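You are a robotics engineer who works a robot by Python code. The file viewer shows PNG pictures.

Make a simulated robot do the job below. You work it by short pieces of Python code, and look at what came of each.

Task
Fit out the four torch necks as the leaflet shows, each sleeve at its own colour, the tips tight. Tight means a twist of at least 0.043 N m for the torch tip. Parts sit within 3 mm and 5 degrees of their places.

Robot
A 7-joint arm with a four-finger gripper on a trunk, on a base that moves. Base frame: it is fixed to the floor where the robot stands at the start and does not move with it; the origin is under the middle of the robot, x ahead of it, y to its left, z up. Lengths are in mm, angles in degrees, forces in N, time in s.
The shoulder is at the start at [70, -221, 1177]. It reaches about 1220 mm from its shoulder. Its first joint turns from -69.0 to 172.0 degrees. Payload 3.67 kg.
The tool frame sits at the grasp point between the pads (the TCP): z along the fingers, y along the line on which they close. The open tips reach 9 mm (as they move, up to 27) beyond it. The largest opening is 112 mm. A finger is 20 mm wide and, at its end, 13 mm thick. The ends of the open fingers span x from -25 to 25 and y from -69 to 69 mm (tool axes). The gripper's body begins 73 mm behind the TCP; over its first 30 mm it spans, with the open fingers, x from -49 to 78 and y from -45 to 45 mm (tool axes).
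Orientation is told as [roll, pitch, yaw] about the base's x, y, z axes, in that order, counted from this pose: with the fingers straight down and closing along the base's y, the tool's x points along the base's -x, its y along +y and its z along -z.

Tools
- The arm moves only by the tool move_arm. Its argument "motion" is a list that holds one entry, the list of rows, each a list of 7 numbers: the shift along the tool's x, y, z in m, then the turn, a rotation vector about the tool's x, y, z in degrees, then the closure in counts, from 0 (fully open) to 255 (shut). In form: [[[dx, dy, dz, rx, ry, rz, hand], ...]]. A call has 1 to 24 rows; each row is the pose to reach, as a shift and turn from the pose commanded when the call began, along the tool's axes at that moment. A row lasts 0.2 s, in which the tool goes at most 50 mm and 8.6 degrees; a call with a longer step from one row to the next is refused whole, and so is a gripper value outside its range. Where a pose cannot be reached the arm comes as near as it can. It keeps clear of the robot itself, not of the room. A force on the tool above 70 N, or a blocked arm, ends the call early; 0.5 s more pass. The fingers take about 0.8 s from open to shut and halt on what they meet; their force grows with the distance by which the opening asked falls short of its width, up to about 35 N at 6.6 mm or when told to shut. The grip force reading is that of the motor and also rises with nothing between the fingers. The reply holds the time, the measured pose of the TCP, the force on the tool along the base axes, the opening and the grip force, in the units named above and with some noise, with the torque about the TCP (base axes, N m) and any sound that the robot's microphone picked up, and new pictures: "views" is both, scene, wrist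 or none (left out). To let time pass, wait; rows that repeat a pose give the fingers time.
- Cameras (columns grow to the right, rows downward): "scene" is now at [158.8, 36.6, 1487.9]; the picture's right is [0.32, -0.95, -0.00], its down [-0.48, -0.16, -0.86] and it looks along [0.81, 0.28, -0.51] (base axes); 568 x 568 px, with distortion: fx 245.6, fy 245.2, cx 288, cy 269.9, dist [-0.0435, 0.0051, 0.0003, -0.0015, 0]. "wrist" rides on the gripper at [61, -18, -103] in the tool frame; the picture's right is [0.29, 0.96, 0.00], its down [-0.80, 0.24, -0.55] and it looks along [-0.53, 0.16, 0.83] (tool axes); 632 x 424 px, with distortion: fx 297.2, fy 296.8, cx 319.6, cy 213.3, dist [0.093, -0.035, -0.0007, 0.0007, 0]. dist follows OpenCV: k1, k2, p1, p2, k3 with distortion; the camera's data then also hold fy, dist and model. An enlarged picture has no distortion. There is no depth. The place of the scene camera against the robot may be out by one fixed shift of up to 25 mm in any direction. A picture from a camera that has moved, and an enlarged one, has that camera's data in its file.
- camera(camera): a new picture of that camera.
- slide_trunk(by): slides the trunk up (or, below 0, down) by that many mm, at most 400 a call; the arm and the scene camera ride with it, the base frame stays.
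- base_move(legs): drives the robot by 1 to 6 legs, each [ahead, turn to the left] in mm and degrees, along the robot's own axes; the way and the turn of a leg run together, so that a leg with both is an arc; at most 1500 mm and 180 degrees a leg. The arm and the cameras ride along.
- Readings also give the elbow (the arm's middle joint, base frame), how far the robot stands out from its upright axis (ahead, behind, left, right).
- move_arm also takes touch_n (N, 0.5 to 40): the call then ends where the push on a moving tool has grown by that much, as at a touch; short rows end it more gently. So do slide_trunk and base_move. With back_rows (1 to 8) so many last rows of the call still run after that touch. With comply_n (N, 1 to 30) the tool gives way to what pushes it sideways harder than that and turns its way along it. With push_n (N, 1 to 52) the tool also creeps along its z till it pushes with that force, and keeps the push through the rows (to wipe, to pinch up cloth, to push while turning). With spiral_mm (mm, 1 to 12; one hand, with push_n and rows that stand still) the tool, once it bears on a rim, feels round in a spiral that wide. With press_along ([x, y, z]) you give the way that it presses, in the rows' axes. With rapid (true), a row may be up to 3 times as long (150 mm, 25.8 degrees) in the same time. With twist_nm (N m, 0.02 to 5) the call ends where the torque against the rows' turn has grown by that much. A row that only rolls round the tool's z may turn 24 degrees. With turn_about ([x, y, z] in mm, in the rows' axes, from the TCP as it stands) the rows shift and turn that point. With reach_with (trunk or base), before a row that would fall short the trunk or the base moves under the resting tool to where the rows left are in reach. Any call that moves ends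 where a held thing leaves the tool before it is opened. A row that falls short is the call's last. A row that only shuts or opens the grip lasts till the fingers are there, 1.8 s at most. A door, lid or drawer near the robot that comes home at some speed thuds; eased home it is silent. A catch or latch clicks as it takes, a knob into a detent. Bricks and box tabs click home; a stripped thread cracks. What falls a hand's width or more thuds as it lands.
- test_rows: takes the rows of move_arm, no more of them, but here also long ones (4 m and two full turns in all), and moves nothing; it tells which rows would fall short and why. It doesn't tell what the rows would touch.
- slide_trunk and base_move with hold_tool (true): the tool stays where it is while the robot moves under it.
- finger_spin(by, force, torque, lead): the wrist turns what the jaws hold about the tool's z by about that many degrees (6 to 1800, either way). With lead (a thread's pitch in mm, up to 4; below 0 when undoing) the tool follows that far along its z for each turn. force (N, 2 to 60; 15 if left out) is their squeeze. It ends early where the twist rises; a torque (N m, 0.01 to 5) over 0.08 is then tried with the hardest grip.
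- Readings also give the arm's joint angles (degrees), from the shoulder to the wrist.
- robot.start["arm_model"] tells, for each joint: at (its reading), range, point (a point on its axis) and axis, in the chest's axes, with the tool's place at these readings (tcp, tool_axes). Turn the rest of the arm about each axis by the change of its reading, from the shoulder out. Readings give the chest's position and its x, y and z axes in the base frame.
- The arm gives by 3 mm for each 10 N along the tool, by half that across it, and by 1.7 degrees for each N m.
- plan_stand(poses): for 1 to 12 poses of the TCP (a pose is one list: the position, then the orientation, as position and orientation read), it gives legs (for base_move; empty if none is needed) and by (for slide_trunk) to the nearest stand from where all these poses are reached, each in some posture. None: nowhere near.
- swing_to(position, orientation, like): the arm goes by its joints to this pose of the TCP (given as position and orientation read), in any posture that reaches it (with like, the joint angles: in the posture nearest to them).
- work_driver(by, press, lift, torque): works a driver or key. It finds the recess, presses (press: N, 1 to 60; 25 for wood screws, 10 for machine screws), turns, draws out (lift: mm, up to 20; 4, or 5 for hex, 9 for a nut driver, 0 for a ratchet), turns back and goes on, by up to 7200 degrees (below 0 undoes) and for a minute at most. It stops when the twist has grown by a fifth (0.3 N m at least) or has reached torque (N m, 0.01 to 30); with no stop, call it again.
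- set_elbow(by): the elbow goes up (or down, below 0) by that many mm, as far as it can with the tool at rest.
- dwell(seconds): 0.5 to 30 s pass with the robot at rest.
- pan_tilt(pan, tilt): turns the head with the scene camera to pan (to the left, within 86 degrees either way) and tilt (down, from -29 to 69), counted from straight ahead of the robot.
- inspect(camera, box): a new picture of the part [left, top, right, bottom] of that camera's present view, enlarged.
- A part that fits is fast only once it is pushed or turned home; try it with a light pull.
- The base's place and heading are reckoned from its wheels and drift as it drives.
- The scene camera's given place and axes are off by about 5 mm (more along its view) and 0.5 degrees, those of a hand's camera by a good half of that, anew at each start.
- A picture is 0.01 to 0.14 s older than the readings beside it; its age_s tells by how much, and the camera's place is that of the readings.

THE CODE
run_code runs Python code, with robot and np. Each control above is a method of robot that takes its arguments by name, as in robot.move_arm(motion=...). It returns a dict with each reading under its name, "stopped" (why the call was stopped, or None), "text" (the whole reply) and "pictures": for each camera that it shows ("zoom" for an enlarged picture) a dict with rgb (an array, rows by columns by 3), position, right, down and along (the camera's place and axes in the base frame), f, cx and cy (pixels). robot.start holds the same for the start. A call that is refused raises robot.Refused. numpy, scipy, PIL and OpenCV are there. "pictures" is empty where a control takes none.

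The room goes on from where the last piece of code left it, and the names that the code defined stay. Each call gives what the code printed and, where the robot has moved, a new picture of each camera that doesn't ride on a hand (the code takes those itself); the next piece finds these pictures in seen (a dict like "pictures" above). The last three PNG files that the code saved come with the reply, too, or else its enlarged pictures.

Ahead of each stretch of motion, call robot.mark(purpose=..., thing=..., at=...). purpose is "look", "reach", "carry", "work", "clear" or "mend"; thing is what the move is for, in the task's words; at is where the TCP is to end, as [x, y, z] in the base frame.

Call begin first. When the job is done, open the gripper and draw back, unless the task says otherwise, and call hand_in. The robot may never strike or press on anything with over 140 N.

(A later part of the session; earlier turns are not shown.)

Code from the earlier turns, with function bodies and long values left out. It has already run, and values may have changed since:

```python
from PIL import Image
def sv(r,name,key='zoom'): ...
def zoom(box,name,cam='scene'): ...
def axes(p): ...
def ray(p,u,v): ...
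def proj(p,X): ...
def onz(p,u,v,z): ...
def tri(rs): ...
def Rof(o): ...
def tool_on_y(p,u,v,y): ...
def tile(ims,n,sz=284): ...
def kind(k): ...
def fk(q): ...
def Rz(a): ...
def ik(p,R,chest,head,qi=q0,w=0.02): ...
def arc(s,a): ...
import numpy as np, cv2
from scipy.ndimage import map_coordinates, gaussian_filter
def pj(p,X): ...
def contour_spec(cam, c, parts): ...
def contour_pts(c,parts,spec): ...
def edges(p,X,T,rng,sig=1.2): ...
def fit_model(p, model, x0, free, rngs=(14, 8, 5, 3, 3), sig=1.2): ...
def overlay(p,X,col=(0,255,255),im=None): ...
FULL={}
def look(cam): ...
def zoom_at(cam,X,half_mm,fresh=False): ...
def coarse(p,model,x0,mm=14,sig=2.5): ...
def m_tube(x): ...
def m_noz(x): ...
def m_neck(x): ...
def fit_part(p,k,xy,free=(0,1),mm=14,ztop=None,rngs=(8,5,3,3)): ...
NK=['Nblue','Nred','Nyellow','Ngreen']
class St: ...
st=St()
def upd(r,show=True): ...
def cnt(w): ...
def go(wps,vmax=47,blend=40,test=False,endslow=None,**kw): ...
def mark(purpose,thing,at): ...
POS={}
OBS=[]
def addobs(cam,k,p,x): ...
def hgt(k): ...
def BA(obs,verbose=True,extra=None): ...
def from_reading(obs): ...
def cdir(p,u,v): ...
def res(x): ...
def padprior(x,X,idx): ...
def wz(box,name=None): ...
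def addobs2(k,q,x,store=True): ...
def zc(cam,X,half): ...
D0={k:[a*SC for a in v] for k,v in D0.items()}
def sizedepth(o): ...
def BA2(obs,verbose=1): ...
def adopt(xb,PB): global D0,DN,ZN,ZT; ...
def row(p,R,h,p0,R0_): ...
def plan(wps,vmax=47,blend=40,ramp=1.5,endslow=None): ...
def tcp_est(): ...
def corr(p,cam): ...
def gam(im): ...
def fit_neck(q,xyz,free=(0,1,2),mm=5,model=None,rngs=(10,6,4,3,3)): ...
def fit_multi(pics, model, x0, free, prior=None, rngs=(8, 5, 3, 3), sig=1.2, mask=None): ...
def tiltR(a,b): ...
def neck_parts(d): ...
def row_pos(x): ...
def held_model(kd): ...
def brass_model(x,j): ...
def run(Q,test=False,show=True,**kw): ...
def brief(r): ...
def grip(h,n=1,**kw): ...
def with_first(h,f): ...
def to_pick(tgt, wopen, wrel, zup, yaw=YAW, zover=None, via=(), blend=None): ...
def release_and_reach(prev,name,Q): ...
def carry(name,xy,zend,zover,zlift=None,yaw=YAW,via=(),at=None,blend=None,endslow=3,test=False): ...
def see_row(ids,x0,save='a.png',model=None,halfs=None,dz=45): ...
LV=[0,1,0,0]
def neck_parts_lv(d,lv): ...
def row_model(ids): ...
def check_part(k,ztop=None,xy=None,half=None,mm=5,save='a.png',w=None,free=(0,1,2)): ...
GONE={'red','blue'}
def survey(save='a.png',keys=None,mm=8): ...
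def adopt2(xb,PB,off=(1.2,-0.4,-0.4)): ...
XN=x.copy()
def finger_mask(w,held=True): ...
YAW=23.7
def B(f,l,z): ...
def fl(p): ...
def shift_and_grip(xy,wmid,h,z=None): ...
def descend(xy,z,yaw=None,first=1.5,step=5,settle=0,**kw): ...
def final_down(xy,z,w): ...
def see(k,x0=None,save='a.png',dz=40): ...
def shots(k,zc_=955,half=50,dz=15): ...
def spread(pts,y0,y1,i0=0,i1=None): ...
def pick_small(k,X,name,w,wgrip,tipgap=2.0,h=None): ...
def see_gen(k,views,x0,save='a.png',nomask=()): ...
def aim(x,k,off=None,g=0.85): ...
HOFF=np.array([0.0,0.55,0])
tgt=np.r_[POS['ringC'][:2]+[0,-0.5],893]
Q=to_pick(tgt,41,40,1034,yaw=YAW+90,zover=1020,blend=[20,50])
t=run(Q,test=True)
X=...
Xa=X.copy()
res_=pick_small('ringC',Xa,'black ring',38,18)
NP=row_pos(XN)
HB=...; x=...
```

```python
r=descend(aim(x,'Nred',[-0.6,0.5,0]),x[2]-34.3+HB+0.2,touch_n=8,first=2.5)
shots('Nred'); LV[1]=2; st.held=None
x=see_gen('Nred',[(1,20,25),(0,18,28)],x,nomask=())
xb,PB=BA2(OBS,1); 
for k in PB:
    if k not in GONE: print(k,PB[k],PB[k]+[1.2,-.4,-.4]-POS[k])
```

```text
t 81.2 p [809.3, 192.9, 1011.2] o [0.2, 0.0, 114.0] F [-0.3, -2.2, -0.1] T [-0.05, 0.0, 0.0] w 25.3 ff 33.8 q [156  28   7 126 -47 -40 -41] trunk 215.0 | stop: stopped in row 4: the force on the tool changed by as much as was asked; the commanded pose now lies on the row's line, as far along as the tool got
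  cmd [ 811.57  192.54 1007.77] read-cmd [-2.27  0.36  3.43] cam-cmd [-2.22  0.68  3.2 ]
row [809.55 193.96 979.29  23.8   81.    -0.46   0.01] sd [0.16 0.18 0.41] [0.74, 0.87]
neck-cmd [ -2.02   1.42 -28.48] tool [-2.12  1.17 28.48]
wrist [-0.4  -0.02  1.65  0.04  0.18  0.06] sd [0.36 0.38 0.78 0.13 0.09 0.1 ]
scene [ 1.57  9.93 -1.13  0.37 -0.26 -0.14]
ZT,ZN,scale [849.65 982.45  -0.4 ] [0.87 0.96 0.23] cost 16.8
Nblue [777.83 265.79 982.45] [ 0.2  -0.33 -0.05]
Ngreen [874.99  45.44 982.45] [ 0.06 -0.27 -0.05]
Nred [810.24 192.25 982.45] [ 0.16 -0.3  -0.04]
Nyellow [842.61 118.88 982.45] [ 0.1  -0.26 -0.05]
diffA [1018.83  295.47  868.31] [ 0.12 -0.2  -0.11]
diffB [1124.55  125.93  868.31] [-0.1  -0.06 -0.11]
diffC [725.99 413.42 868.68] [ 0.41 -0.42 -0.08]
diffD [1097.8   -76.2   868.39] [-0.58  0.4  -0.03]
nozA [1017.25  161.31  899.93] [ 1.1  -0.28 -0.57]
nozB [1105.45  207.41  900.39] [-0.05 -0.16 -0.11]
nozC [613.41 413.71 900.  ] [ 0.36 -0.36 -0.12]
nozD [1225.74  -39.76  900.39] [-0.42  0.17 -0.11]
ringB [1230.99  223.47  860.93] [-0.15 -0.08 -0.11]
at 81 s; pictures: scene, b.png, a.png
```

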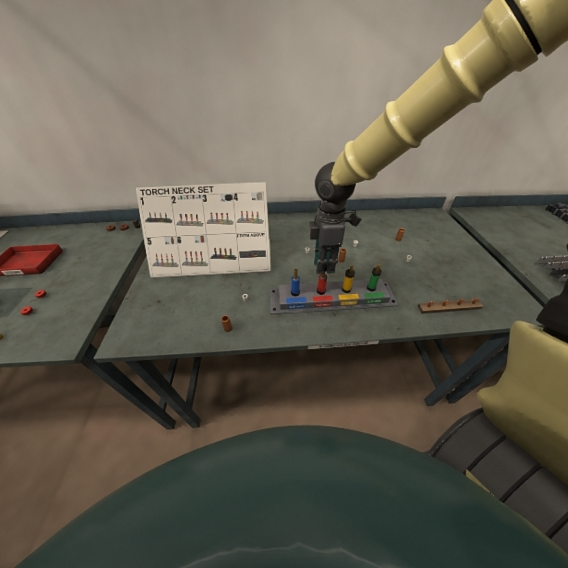

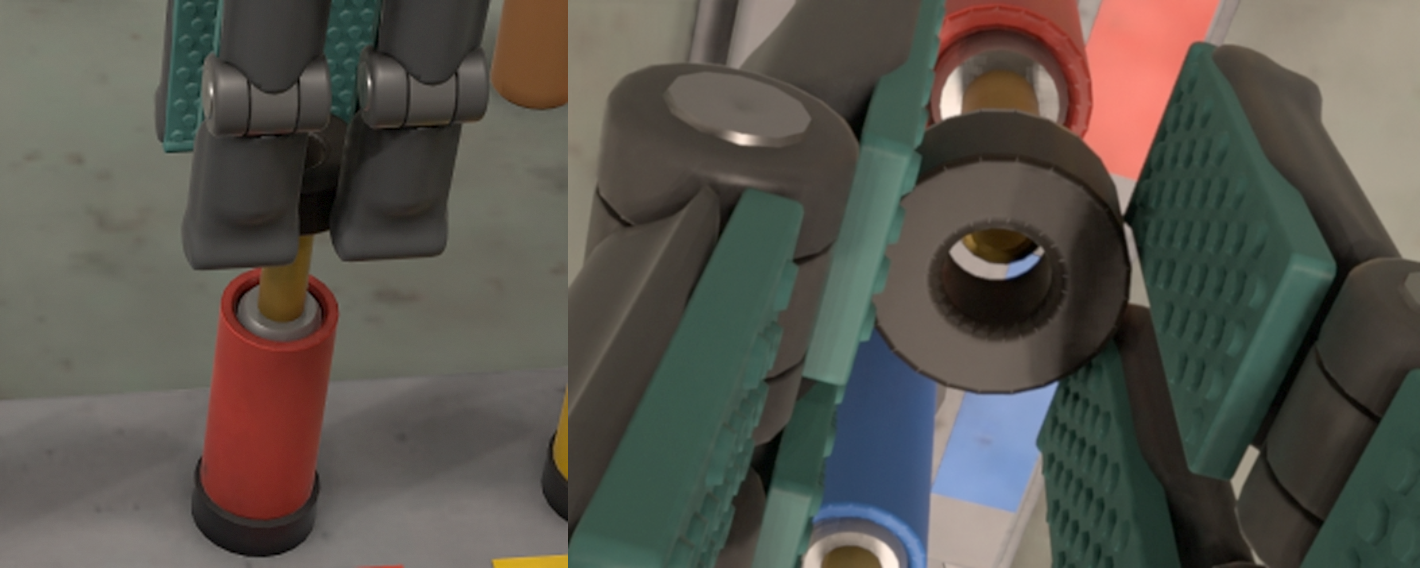

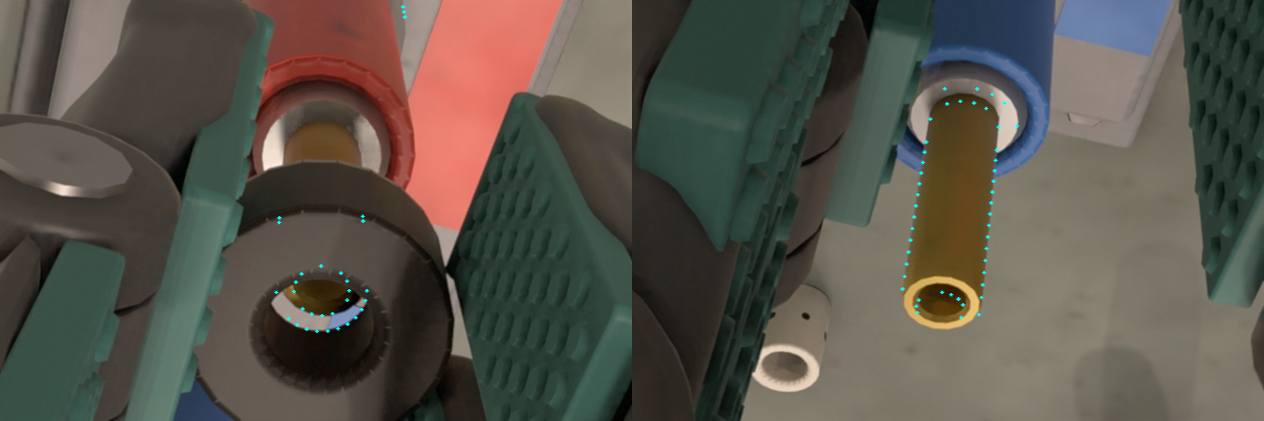

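```python
LV[1]=1; st.held=(-0.6,13.4,HB-11.3,HB); st.c[2]=1010.4; FULL.clear()
x0=XN.copy(); x0[:3]=[811.06,192.85,981.07]
x=see_gen('Nred',[(1,50,32),(0,18,28)],x0,nomask=(1,))
X3=check_part('ringC',ztop=st.c[2]-16.8,mm=1.5,save='b.png',free=(0,1,2))
X3=check_part('ringC',ztop=st.c[2]-16.8,mm=1.5,save='b.png',free=(0,1,2,3,4))
```

```text
row [810.42 192.41 981.35  23.79  81.     0.03   0.02] sd [0.09 0.11 0.1 ] [0.84, 0.92]
neck-cmd [ -1.15  -0.12 -29.05] tool [-0.36  1.   29.05]
ringC [810.98 193.   993.85] tilt [0. 0.] sd [0.14 0.11 0.29] good 0.78 tool [-0.66  0.3  16.55] bottom z 982.57
ringC [811.24 192.77 993.7 ] tilt [1.7  2.87] sd [0.09 0.11 0.25] good 0.8 tool [-0.35  0.15 16.7 ] bottom z 982.43
at 81 s; pictures: a.png, b.png
```

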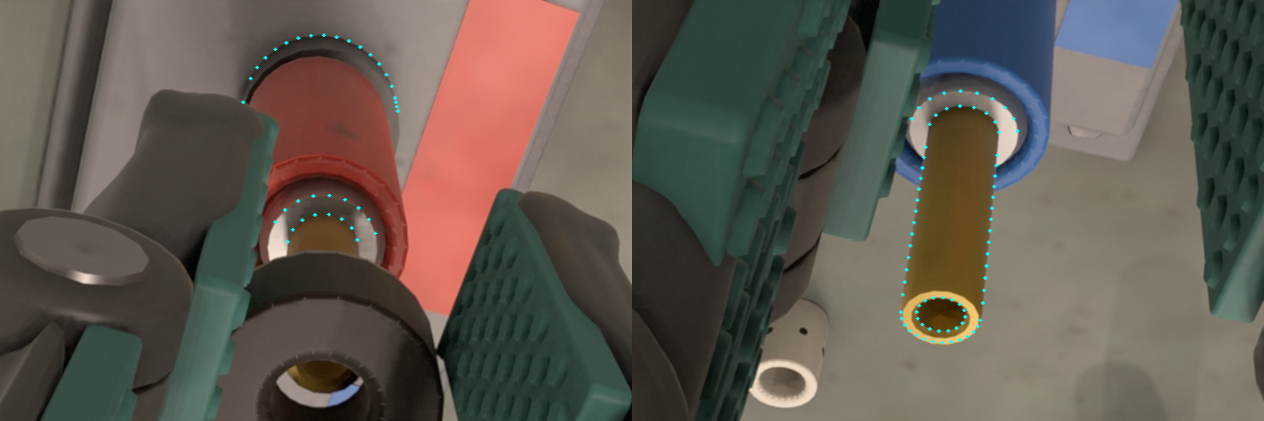

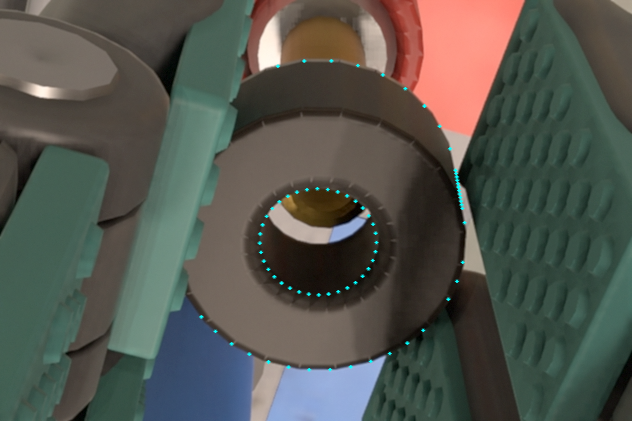

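```python
mark('mend','black ring',np.r_[NP['Nred'][:2],947+HB])
xy=aim(x,'Nred',[-0.6,0.4,0],g=0.9); print(xy-st.c[:2])
def feel(xy,n=2,push=6,spiral=2):
    Q=np.array([np.r_[xy,st.c[2],st.co,st.hand]]*n)
    return run(Q,push_n=push,spiral_mm=spiral)
try:
    r=feel(xy)
except robot.Refused as e: print('refused',e)
print(st.r['text'])
shots('Nred')
```

```text
[-0.49 -0.46]
t 86.7 p [810.5, 190.7, 978.2] o [-0.8, -1.1, 113.9] F [0.1, -0.4, 0.6] T [0.0, -0.03, 0.0] w 25.3 ff 33.8 q [153  27   5 127 -49 -34 -40] trunk 215.0 | stop: stopped in row 2: it sank and bears again, or is held from two sides; the commanded pose is now the measured one mean force: [0.01, -1.07, 1.2] the tool went since the first touch: [0.1, -1.2, -32.3]
  cmd reset [809.59 191.06 977.78]
  cmd [809.59 191.06 977.78] read-cmd [ 0.91 -0.36  0.42] cam-cmd [-0.91  0.36 -0.42]
t: 86.7
position: [810.5, 190.7, 978.2]
orientation: [-0.8, -1.1, 113.9]
force: [0.1, -0.4, 0.6]
mean force: [0.01, -1.07, 1.2]
ft_torque: [0.0, -0.03, 0.0]
grip_width: 25.3
finger_force: 33.8
joint angles: [153.0, 26.9, 5.1, 127.1, -49.2, -34.4, -39.7]
elbow: [698.9, -96.5, 1572.4]
joints allow a turn about the tool's z of: [220.0, -150.0]
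the tool went since the first touch: [0.1, -1.2, -32.3]
trunk travel left (down, up): [-625.0, 215.0]
robot x, y, heading: [170.7, 59.9, 39.2]
stands out: [645.0, 280.0, 300.0, 542.0]
chest position: [170.7, 59.0, 1177.8]
chest axes: [[0.7763, 0.6304, 0.0], [-0.6304, 0.7763, 0.0005], [0.0003, -0.0004, 1.0]]
head pan, tilt: [-20.0, 43.9]
stopped in row 2: it sank and bears again, or is held from two sides; the commanded pose is now the measured one
at 87 s; pictures: scene, b.png
```

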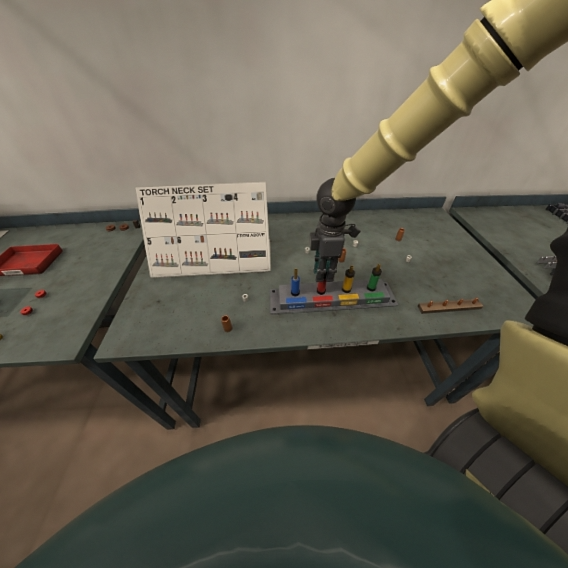

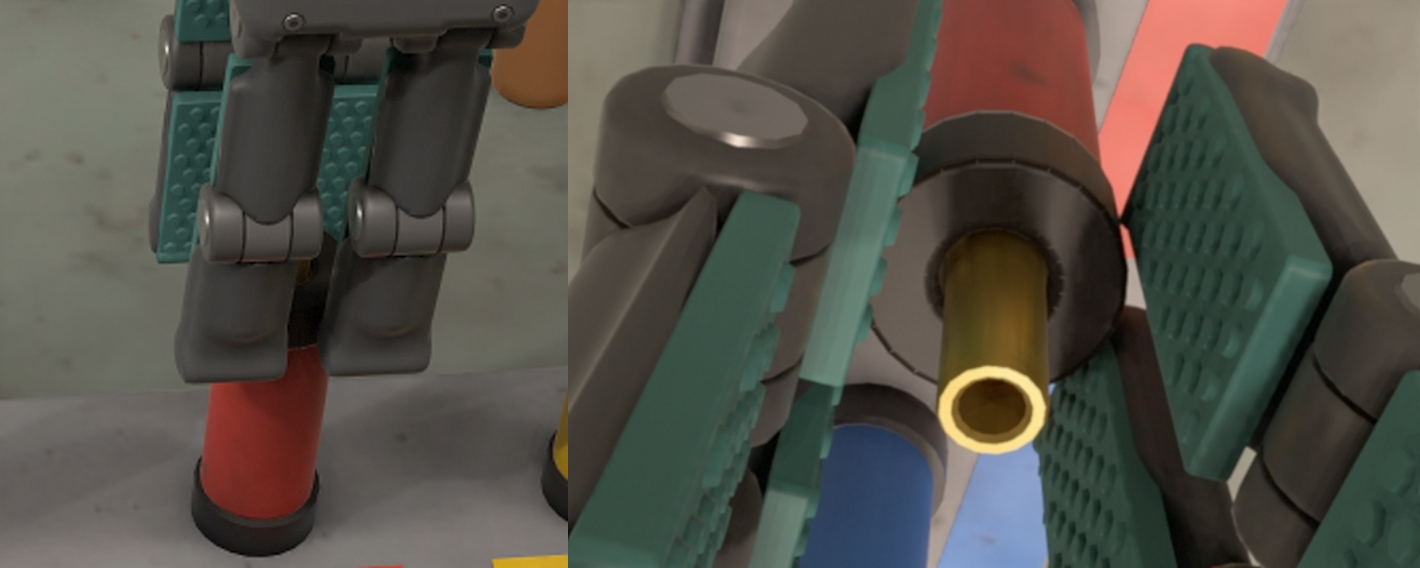

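```python
LV[1]=2; st.held=None
adopt2(xb,PB)
x=see_gen('Nred',[(1,20,25),(0,18,28)],XN,nomask=(),save='b.png')
def anchor(x,k,g=1.0):
    d=row_pos(XN)[k]-row_pos(x)[k]; st.c=st.c+g*d; FULL.clear(); print('anchor',d)
anchor(x,'Nred',0.7)
tgt=np.r_[POS['ringB'][:2]+[0.5,0],893]
pts=[np.r_[st.c[:2],1034],np.r_[tgt[:2],1000],tgt]
yw=[st.co[2],YAW+5,YAW]
Q=with_first(cnt(40),lambda:plan([(p,y,cnt(44)) for p,y in zip(pts,yw)],blend=[20,60],endslow=2.5))
print(np.array([np.r_[fl(q[:3]),q[3:6]] for q in Q])); t=run(Q,test=True)
if 'every row' in t:
    release_and_reach('black ring','black ring',Q)
    X=check_part('ringB',mm=8)
    w=look('wrist'); Image.fromarray(gam(w['rgb'])).save('c.png')
```

```text
row [808.93 194.49 979.85  23.71  81.     0.18   0.05] sd [0.24 0.3  0.54] [0.76, 0.54]
neck-cmd [-0.67  3.43  2.07] tool [-3.44 -0.81 -2.  ]
anchor [ 1.57 -1.79  1.75]
[[ 818.62 -152.05  979.     -0.8    -1.1   113.9 ]
 [ 818.62 -152.05  994.67   -0.57   -0.79  113.9 ]
 [ 832.8  -156.99 1032.44   -0.01   -0.01  110.88]
 [ 871.27 -170.39 1029.52    0.      0.    102.68]
 [ 909.75 -183.78 1026.25    0.      0.     94.48]
 [ 948.22 -197.17 1022.98    0.      0.     86.28]
 [ 986.69 -210.56 1019.71    0.      0.     78.08]
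 [1025.16 -223.96 1016.43    0.      0.     69.88]
 [1063.64 -237.35 1013.16    0.      0.     61.68]
 [1102.11 -250.74 1009.89    0.      0.     53.48]
 [1140.58 -264.13 1006.62    0.      0.     45.28]
 [1178.7  -277.4  1001.79    0.      0.     37.08]
 [1210.9  -288.61  976.34    0.      0.     29.16]
 [1218.4  -291.22  930.6     0.      0.     25.46]
 [1218.4  -291.22  902.4     0.      0.     24.14]
 [1218.4  -291.22  893.      0.      0.     23.7 ]]
test: every row is in reach
t 87.2 p [808.9, 191.3, 978.5] o [-0.8, -1.1, 113.9] F [0.2, 0.0, 0.5] T [-0.01, -0.01, 0.03] w 39.9 ff 0.2 q [153  27   5 127 -49 -34 -40] trunk 215.0 | stop: None mean force: [-0.14, 0.0, 0.42]
t 90.8 p [1231.6, 224.3, 893.6] o [-0.2, 0.2, 23.9] F [0.3, -1.2, 0.3] T [0.02, 0.0, -0.05] w 44.1 ff 0.0 q [114  24   1  56 -13 -58   1] trunk 215.0 | stop: None
  cmd [1232.69  223.07  893.  ] read-cmd [-1.09  1.23  0.6 ] cam-cmd [-1.84  2.08 -1.07]
ringB [1233.1   221.29  861.96] tilt [0. 0.] sd [0.06 0.05 0.17] good 0.76 tool [ 0.25 -1.69 31.04] bottom z 850.69
at 91 s; pictures: scene, b.png, a.png, c.png
```

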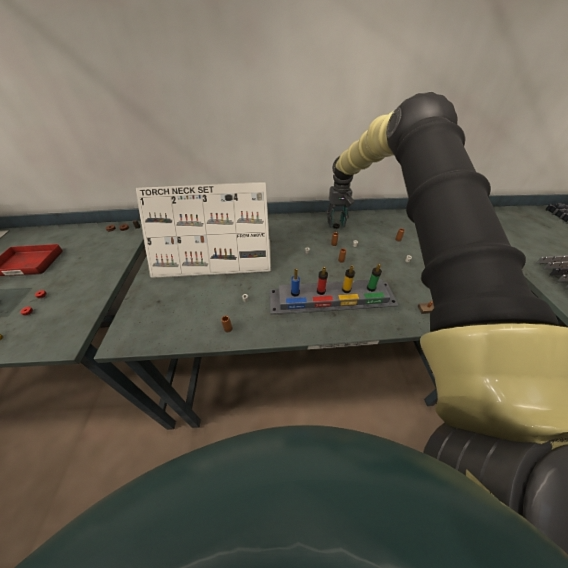

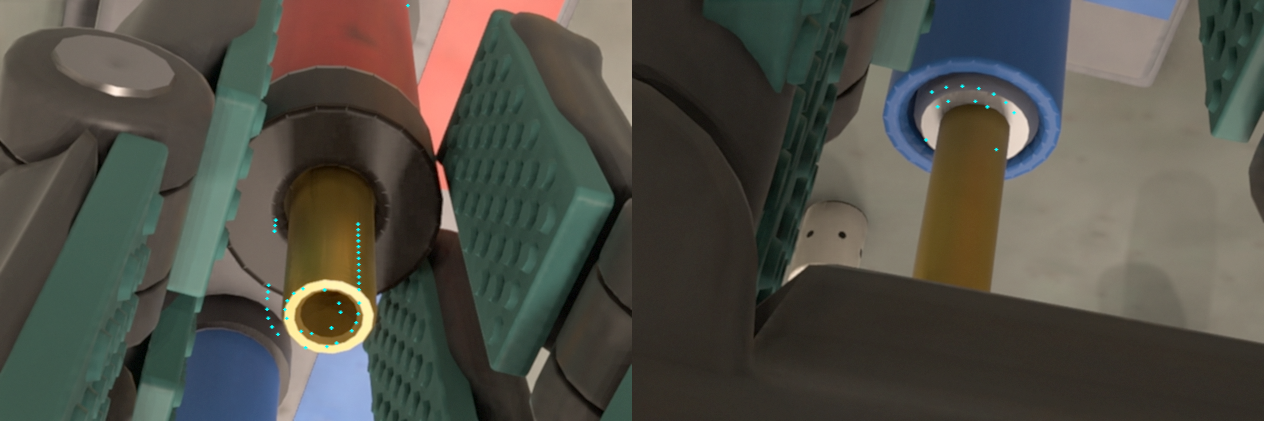

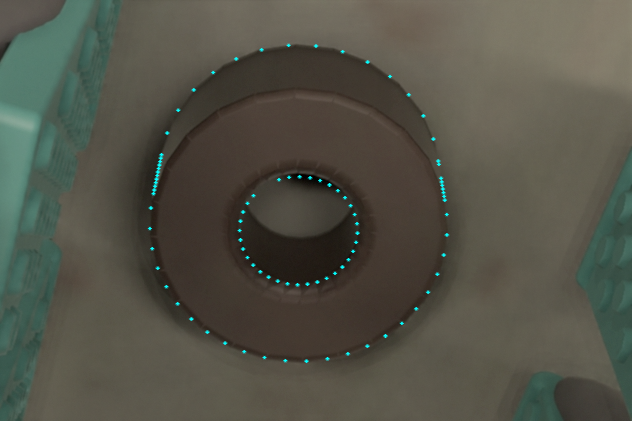

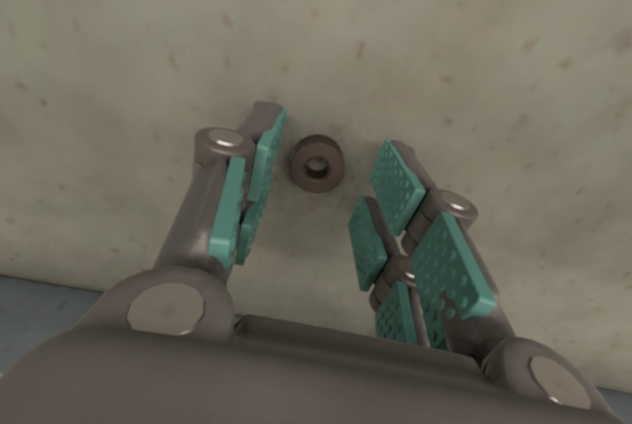

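```python
def grads(p,sig=2.5):
    key='_g%g'%sig
    if key not in p:
        im=np.sqrt(p['rgb'].astype(np.float32))
        p[key]=(np.stack([gaussian_filter(im[...,c],sig,order=(0,1)) for c in range(3)],-1),np.stack([gaussian_filter(im[...,c],sig,order=(1,0)) for c in range(3)],-1))
    return p[key]
def coarse3(pics,model,x0,mask,mm=4,st_=0.4):
    g=np.arange(-mm,mm+1e-6,st_);D=np.array(np.meshgrid(g,g,g,indexing='ij')).reshape(3,-1).T;sc=np.zeros(len(D))
    for j,p in enumerate(pics):
        c,parts,Rt,pv=model(x0,j);X,T=contour_pts(c,parts,contour_spec(p['position'],c,parts));m=mask(p,X)>0;X,T=X[m],T[m]
        if not len(X): continue
        gx,gy=grads(p,2.0);H,W=gx.shape[:2]
        u=pj(p,X);t=pj(p,X+0.05*T)-u;t/=np.linalg.norm(t,axis=1,keepdims=True);n=np.stack([t[:,1],-t[:,0]],1)
        U=np.rint(pj(p,(X[None]+D[:,None]).reshape(-1,3))).astype(int).reshape(len(D),len(X),2)
        ok=(U[...,0]>=0)&(U[...,0]<W)&(U[...,1]>=0)&(U[...,1]<H);a=np.clip(U[...,0],0,W-1);b=np.clip(U[...,1],0,H-1)
        v=np.linalg.norm(gx[b,a]*n[None,:,0,None]+gy[b,a]*n[None,:,1,None],axis=-1);sc+=(np.sqrt(v)*ok).sum(1)
    x=x0.copy();x[:3]+=D[sc.argmax()];return x
def see_gen(k,views,x0,save='a.png',nomask=()):
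    x=x0.copy(); np_=row_pos(x0)
    pics=[zc('wrist',np_[NK[i]]-[0,0,dz],h) for i,dz,h in views]; ids=[v[0] for v in views]
    fm=finger_mask(st.r['grip_width'])
    def mask(p,X):
        for n in nomask:
            if p is pics[n]: return np.ones(len(X))
        return fm(p,X)
    x[5:7]=0; x=coarse3(pics,row_model(ids),x,mask)
    x,info,sd=fit_multi(pics,row_model(ids),x,[0,1,2,3,5,6],prior=[3,3,3,.1,1,.12,.12]+[1]*8,mask=mask,rngs=(7,5,4,3,3))
    print('row',x[:7],'sd',sd[:3],[i['good'] for i in info])
    if save: Image.fromarray(np.hstack([cv2.resize(gam(overlay(p,i['X'][i['w']>0.2])),(540,360)) for p,i in zip(pics,info)])).save(save)
    d=row_pos(x)[k]-st.c; print('neck-cmd',d,'tool',st.R.T@d); return x
def see(k,x0=None,save='a.png',dz=42):
    j=NK.index(k); x0=XN if x0 is None else x0
    ids=[i for i in range(4) if -2<=i-j<=1]
    return see_gen(k,[(i,dz+(8 if i==j else 0),30 if i==j else 45 if abs(i-j)==1 else 55) for i in ids],x0,save)
addobs2('ringB',zc('wrist',X,20),np.r_[X,D0['ring']])
def shrink(X,g=0.7): 
    Xa=X.copy(); Xa[:2]=st.c[:2]+g*(X[:2]-st.c[:2]); return Xa
res_=pick_small('ringB',shrink(X),'black ring',38,18); print(res_)
if res_:
    HB=res_[1]
    carry('black ring',NP['Nblue'][:2]+[0.5,-0.8],982+HB+5,1038,zlift=985,at=np.r_[NP['Nblue'][:2],947+HB],blend=[70,18])
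    st.held=(0,13.4,HB-11.3,HB)
    x=see('Nblue')
```

```text
t 91.9 p [1233.6, 224.4, 877.6] o [-0.2, 0.3, 23.9] F [-0.2, -0.3, 1.3] T [0.05, 0.02, -0.01] w 37.7 ff 0.0 q [113  24   2  56 -13 -57   1] trunk 215.0 | stop: None
  cmd [1232.98  221.82  879.69] read-cmd [ 0.62  2.58 -2.09] cam-cmd [-1.09  2.66 -2.46]
ringB [1232.11  221.68  863.06] tilt [0. 0.] sd [0.07 0.06 0.16] good 0.83 tool [ 0.76  0.28 16.63] bottom z 851.79
t 92.6 p [1233.5, 224.3, 877.9] o [-0.1, 0.3, 23.9] F [0.4, 0.4, 1.1] T [0.0, 0.02, 0.02] w 24.7 ff 31.2 q [113  24   2  56 -13 -57   1] trunk 215.0 | stop: None mean force: [-0.44, -0.05, 0.63]
ringB [1232.67  221.98  862.4 ] tilt [0. 0.] sd [0.08 0.09 0.21] good 0.77 tool [ 0.12  0.3  17.29] bottom z 851.12
(array([ 0.12,  0.3 , 17.29]), np.float64(27.903141709782197))
test: every row is in reach
t 96.1 p [777.3, 268.5, 1011.1] o [-0.1, 0.3, 23.9] F [-0.6, 0.0, -0.1] T [0.03, 0.02, 0.03] w 24.7 ff 30.4 q [154   4   3 124 -10 -31  24] trunk 215.0 | stop: None
  cmd [ 778.42  266.06 1014.9 ] read-cmd [-1.12  2.44 -3.8 ] cam-cmd [-0.7   3.49 -2.95]
row [810.55 189.67 984.18  23.8   81.    -0.04  -0.07] sd [0.08 0.05 0.14] [0.97, 0.99]
neck-cmd [ -0.56  -2.28 -30.72] tool [ 1.27 -1.8  30.73]
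at 96 s; pictures: scene, b.png, a.png
```

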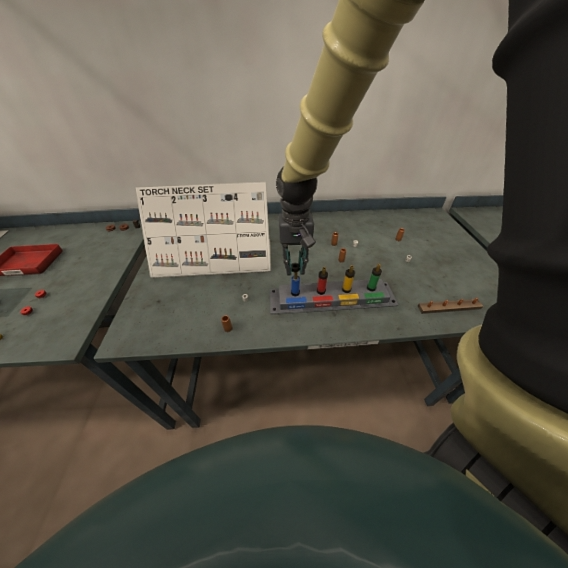

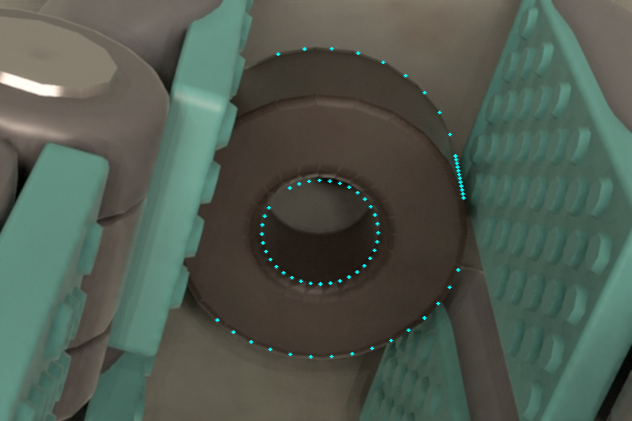

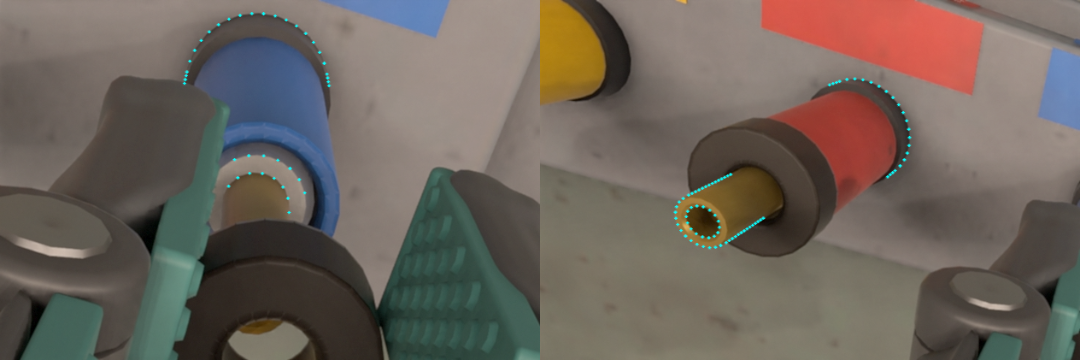

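```python
def nudge(xy,dz=0):
    return run(np.array([np.r_[xy,st.c[2]+dz,st.co,st.hand]]))
off=[0.1,0.45,0]
nudge(aim(x,'Nblue',off,0.9),-0.8)
x=see('Nblue',x)
e=st.R.T@(row_pos(x)['Nblue']-st.c)-off; print('err',e)
```

```text
t 96.6 p [778.2, 266.5, 1010.5] o [-0.1, 0.3, 23.9] F [0.7, -0.8, -0.4] T [-0.01, -0.02, -0.04] w 24.7 ff 30.8 q [154   4   2 124 -10 -31  24] trunk 215.0 | stop: None
  cmd [ 778.16  263.68 1014.1 ] read-cmd [ 0.04  2.82 -3.6 ] cam-cmd [ 0.05  2.27 -1.55]
row [810.38 190.19 983.94  23.81  81.    -0.04  -0.04] sd [0.08 0.04 0.13] [0.97, 1.0]
neck-cmd [ -0.47   0.62 -30.16] tool [ 0.02  0.81 30.16]
err [-0.08  0.36 30.16]
at 97 s; pictures: scene, a.png
```

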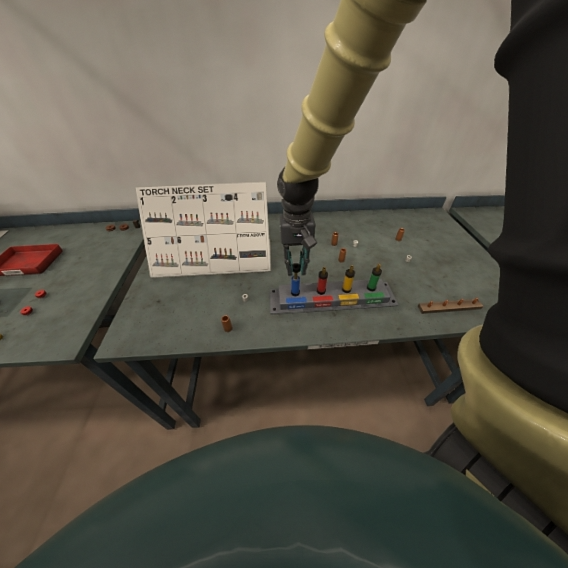

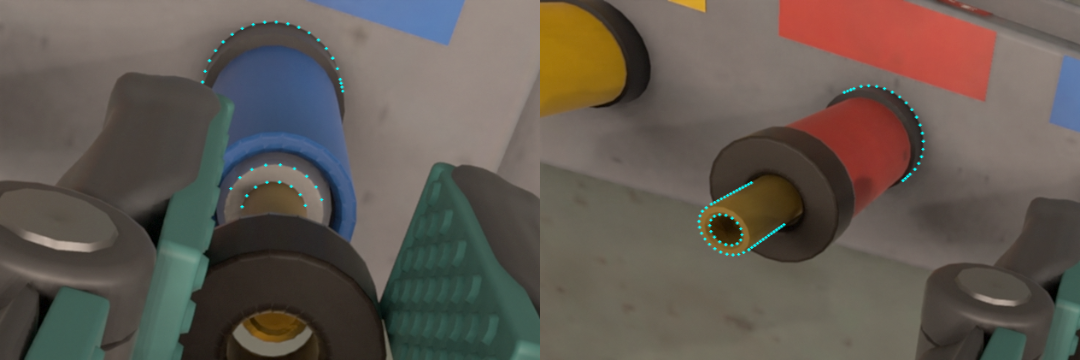

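```python
def insert(xy,z,slow=6,step=5,sstep=2,**kw):
    zs=list(st.c[2]-np.arange(1,int(np.ceil(slow/sstep))+1)*sstep); z0=zs[-1]
    if z0>z: zs+=list(np.linspace(z0,z,max(1,int(np.ceil((z0-z)/step)))+1)[1:])
    return run(np.array([np.r_[xy,zz,st.co,st.hand] for zz in zs]),**kw)
import re
def run(Q,test=False,show=True,**kw):
    n=len(Q);parts=int(np.ceil(n/24));sz=int(np.ceil(n/parts))
    for i in range(0,n,sz):
        ch=Q[i:i+sz];rows=[row(q[:3],Rof(q[3:6]),round(q[6]),st.c,Rof(st.co)) for q in ch]
        if test:
            t=robot.test_rows(motion=[rows])['text']; print('test:',t); return t
        bias=tcp_est()-st.c
        r=upd(robot.move_arm(motion=[rows],**kw),False); 
        if show: brief(r)
        st.hand=round(ch[-1][6])
        if 'push_n' in kw or 'comply_n' in kw or (r['stopped'] and 'measured one' in r['stopped']):
            st.c=tcp_est()-bias; st.co=st.o.copy(); print('  cmd reset',st.c); break
        if r['stopped']:
            m=re.search(r'row (\d+)',r['stopped']); j=int(m.group(1))-1 if m else len(ch)-1
            a=np.r_[st.c,st.co] if j==0 else ch[j-1][:6]; b=ch[j][:6]; d=(b-a)[:3]
            t=((tcp_est()-bias-a[:3])@d)/(d@d) if d@d>1e-6 else 0.5
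            t=np.clip(t,-5,1)
            st.c,st.co=(a+(b-a)*t)[:3],(a+(b-a)*np.clip(t,0,1))[3:]; st.hand=round(ch[j][6]); break
        st.c,st.co=ch[-1][:3].copy(),ch[-1][3:6].copy()
    if show: print('  cmd',st.c,'read-cmd',st.p-st.c,'cam-cmd',2*tcp_est()-st.p-st.c)
    return r
HB=28.3
r=insert(aim(x,'Nblue',off,0.4),x[2]-34.3+HB+0.4,touch_n=9)
shots('Nblue')
```

```text
t 98.7 p [777.0, 265.4, 977.6] o [-0.1, 0.3, 23.9] F [-1.3, 0.9, 4.5] T [0.03, -0.02, 0.02] w 24.7 ff 30.6 q [151   4   2 124 -11 -27  25] trunk 215.0 | stop: None
  cmd [778.08 263.77 978.34] read-cmd [-1.08  1.63 -0.74] cam-cmd [-0.67  0.37 -0.29]
at 99 s; pictures: scene, b.png
```

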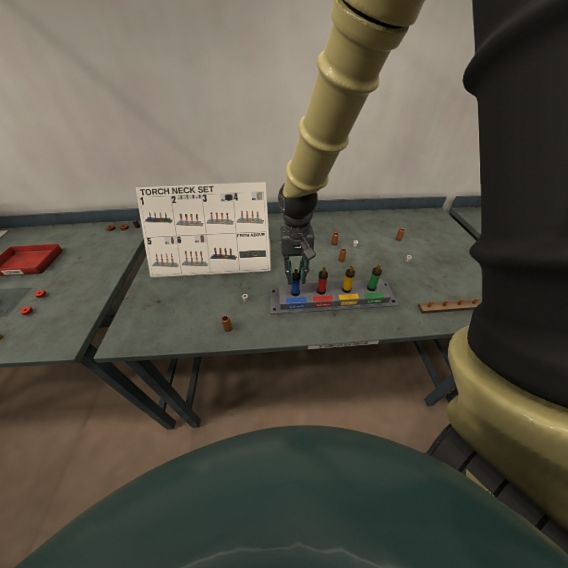

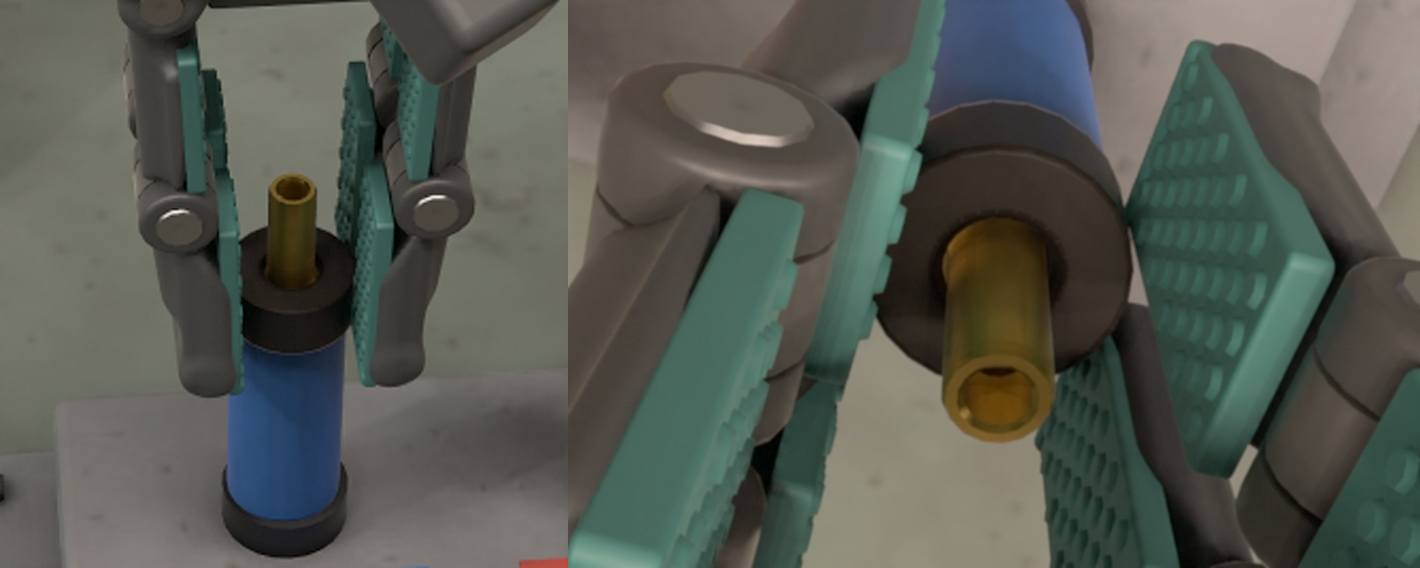

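```python
LV[0]=2; st.held=None
x=see('Nblue',x,save='b.png')
o=survey('c.png',keys=['diffC'])
anchor(x,'Nblue',0.85)
tgt=np.r_[POS['diffC'][:2],900]
Q=to_pick(tgt,36,38,1034,zover=1010,blend=[20,55]); t=run(Q,test=True)
if 'every row' in t:
    release_and_reach('black ring','white diffuser',Q)
    X=check_part('diffC',mm=6)
```

```text
row [811.58 190.74 982.21  23.82  81.    -0.01  -0.03] sd [0.05 0.03 0.07] [0.9, 0.98]
neck-cmd [0.79 1.07 3.87] tool [-1.13  0.65 -3.88]
diffC [726.97 412.97 868.36] d [-0.22 -0.05  0.08] good 0.77
anchor [-0.95  2.02 -0.61]
test: every row is in reach
t 99.7 p [777.5, 265.0, 977.3] o [-0.1, 0.3, 23.9] F [0.1, -0.6, 0.5] T [-0.02, 0.0, 0.0] w 37.5 ff 0.0 q [151   4   2 124 -11 -27  25] trunk 215.0 | stop: None mean force: [0.21, 0.01, 0.7]
t 101.8 p [726.6, 413.8, 899.5] o [0.0, 0.3, 23.8] F [-0.4, 0.5, -0.7] T [0.02, -0.01, -0.01] w 36.4 ff 0.0 q [139  -8  11 114  -3 -25  32] trunk 215.0 | stop: None
  cmd [727.19 413.02 900.  ] read-cmd [-0.59  0.78 -0.5 ] cam-cmd [ 0.03  1.   -0.81]
diffC [726.72 412.83 869.41] tilt [0. 0.] sd [0.07 0.06 0.2 ] good 0.8 tool [ 0.35  0.01 30.59] bottom z 850.76
at 102 s; pictures: scene, b.png, c.png, a.png
```

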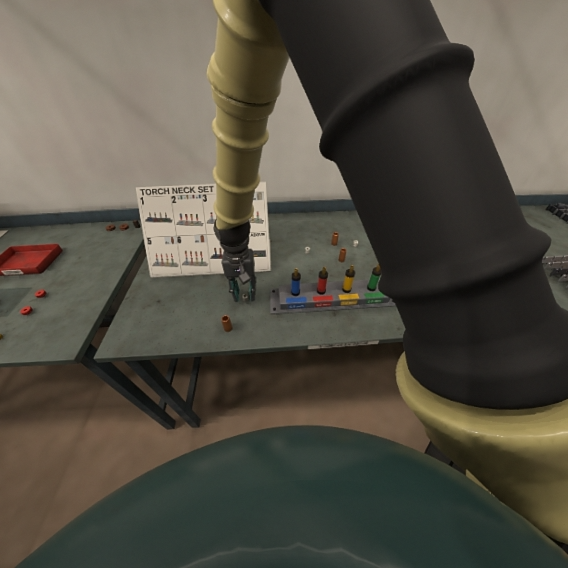

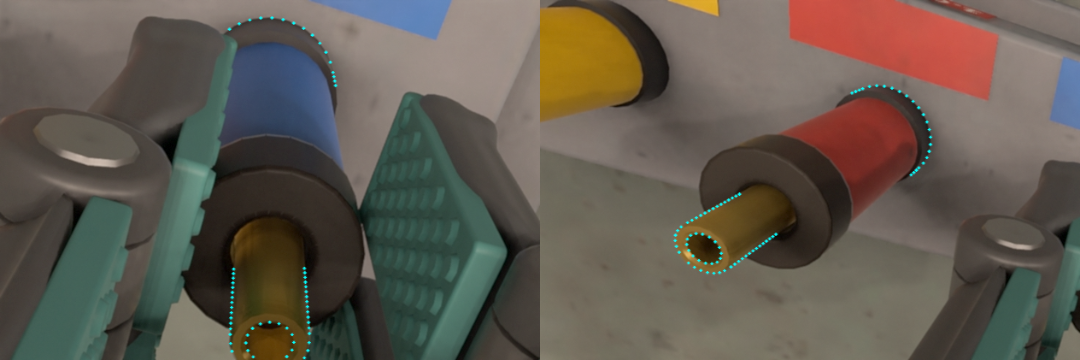

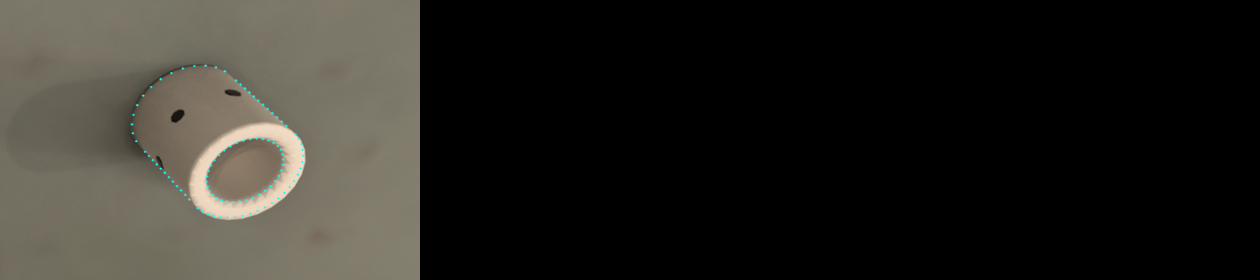

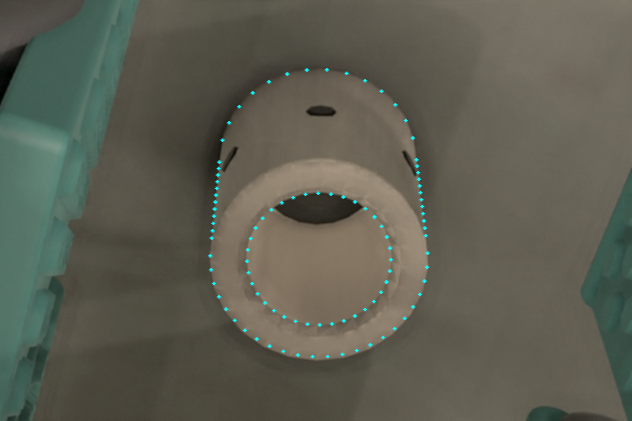

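```python
addobs2('diffC',zc('wrist',X,20),np.r_[X,D0['diff']])
Xa=shrink(X); Xa[2]-=0.5
res_=pick_small('diffC',Xa,'white diffuser',30,9.5,tipgap=3.5); print(res_)
if res_:
    HB=res_[1]
    carry('white diffuser',NP['Nblue'][:2]+[0.2,-0.3],981.8+HB+5,1038,zlift=1030,at=np.r_[NP['Nblue'][:2],959+HB],blend=[60,15])
    st.held=(0,8.2,HB-18.6,HB)
    x=see('Nblue')
    s=zc('scene',st.c-[0,0,30],36); Image.fromarray(gam(s['rgb'])).save('c.png')
```

```text
t 102.7 p [726.8, 412.5, 879.9] o [0.0, 0.2, 23.8] F [-0.1, -0.7, -0.5] T [0.01, 0.01, -0.01] w 29.1 ff 0.1 q [137  -8  11 114  -3 -23  32] trunk 215.0 | stop: None
  cmd [726.86 412.89 880.76] read-cmd [-0.06 -0.39 -0.86] cam-cmd [ 0.02  0.21 -1.36]
diffC [725.62 412.92 869.46] tilt [0. 0.] sd [0.07 0.06 0.18] good 0.84 tool [ 1.08  0.53 11.3 ] bottom z 850.8
t 103.8 p [726.4, 412.1, 879.8] o [0.1, 0.2, 23.8] F [-0.2, -0.2, 0.3] T [-0.02, -0.01, -0.02] w 13.0 ff 11.6 q [137  -8  11 114  -3 -23  32] trunk 215.0 | stop: None mean force: [-0.24, -0.08, 0.18]
diffC [723.71 410.33 876.8 ] tilt [0. 0.] sd [0.27 0.3  0.67] good 0.82 tool [ 3.89 -1.08  3.96] bottom z 858.15
(array([ 3.89, -1.08,  3.96]), np.float64(29.954440646934067))
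test: every row is in reach
t 106.1 p [778.4, 266.2, 1015.9] o [-0.2, 0.1, 23.7] F [-0.7, -0.5, -0.7] T [-0.04, -0.04, 0.01] w 13.0 ff 11.4 q [155   4   3 124 -10 -31  24] trunk 215.0 | stop: None
  cmd [ 778.12  266.56 1016.75] read-cmd [ 0.28 -0.36 -0.85] cam-cmd [ 0.14 -0.3  -0.42]
row [810.27 191.66 982.17  23.69  81.    -0.1   -0.11] sd [0.07 0.04 0.13] [1.0, 0.99]
neck-cmd [ -0.4   -0.72 -34.58] tool [ 0.59 -0.38 34.59]
at 106 s; pictures: scene, b.png, a.png, c.png
```

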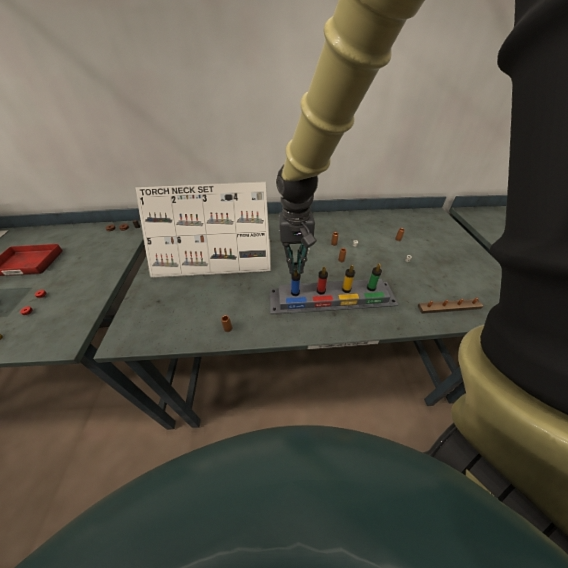

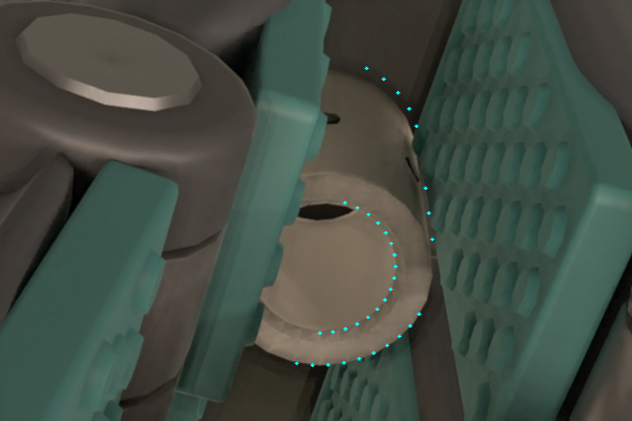

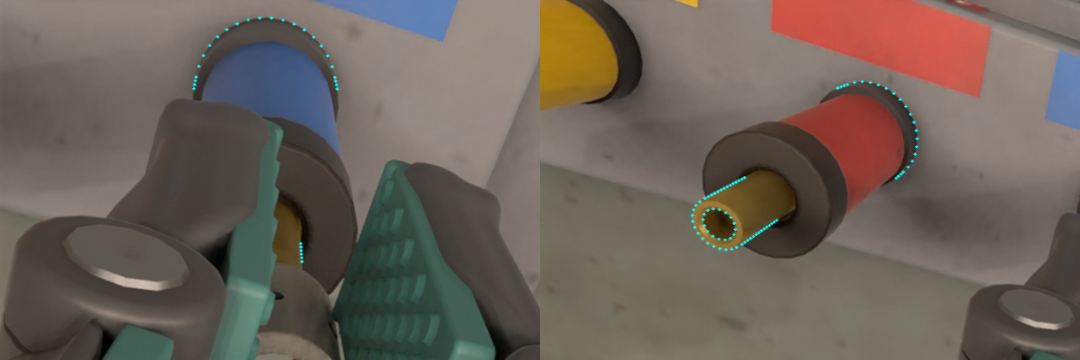

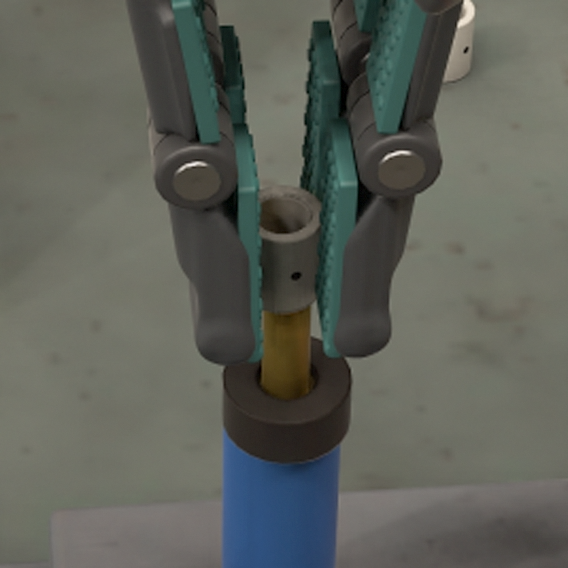

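```python
X3=check_part('diffC',ztop=st.c[2]-11.3,mm=1.5,save='c.png',free=(0,1))
def line_up(k,x,off,hb,gap=2.0,tol=0.45,viewfn=None,maxn=2):
    viewfn=viewfn or (lambda x0: see(k,x0))
    for n in range(maxn+1):
        e=(st.R.T@(row_pos(x)[k]-st.c)-np.array(off))[:2]; d=np.linalg.norm(e); g=st.c[2]-hb-x[2]
        print('err',e,'gap',round(g,2))
        if (d<tol and g<gap+2.5) or n==maxn: return x,d
        # small steps overshoot by about half a mm
        gain=max(d-0.45,0.45*d)/max(d,1e-6)
        nudge(aim(x,k,off,gain),-max(0,g-gap)); x=viewfn(x)
off=[0.0,0.45,0]
x,d=line_up('Nblue',x,off,HB)
```

```text
diffC [ 778.03  267.37 1005.45] tilt [0. 0.] sd [0.05 0.05 0.  ] good 0.47 tool [-0.26  0.82 11.3 ] bottom z 986.8
err [ 0.59 -0.83] gap 4.63
t 106.6 p [778.8, 266.1, 1013.2] o [-0.2, 0.1, 23.7] F [0.2, -0.3, 0.2] T [-0.02, -0.03, -0.01] w 13.0 ff 11.6 q [154   4   2 124 -10 -31  24] trunk 215.0 | stop: None
  cmd [ 778.    265.92 1014.13] read-cmd [ 0.8   0.18 -0.93] cam-cmd [ 1.56  0.53 -0.89]
row [809.65 190.9  982.09  23.67  81.    -0.05  -0.13] sd [0.07 0.04 0.13] [0.97, 1.0]
neck-cmd [ -0.86  -0.84 -32.04] tool [ 1.07 -0.31 32.04]
err [ 1.07 -0.76] gap 2.08
t 107.0 p [779.0, 264.0, 1014.3] o [-0.2, 0.1, 23.7] F [-0.6, -0.7, -0.2] T [-0.06, -0.01, 0.01] w 13.0 ff 11.3 q [154   4   2 124 -10 -31  24] trunk 215.0 | stop: None
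  cmd [ 777.55  265.1  1014.04] read-cmd [ 1.45 -1.1   0.26] cam-cmd [ 1.61  0.25 -1.61]
row [809.52 191.45 982.21  23.66  81.    -0.08  -0.1 ] sd [0.08 0.05 0.14] [0.96, 1.0]
neck-cmd [ -0.54   0.53 -31.83] tool [ 0.22  0.81 31.83]
err [0.22 0.36] gap 1.87
at 107 s; pictures: scene, c.png, a.png
```

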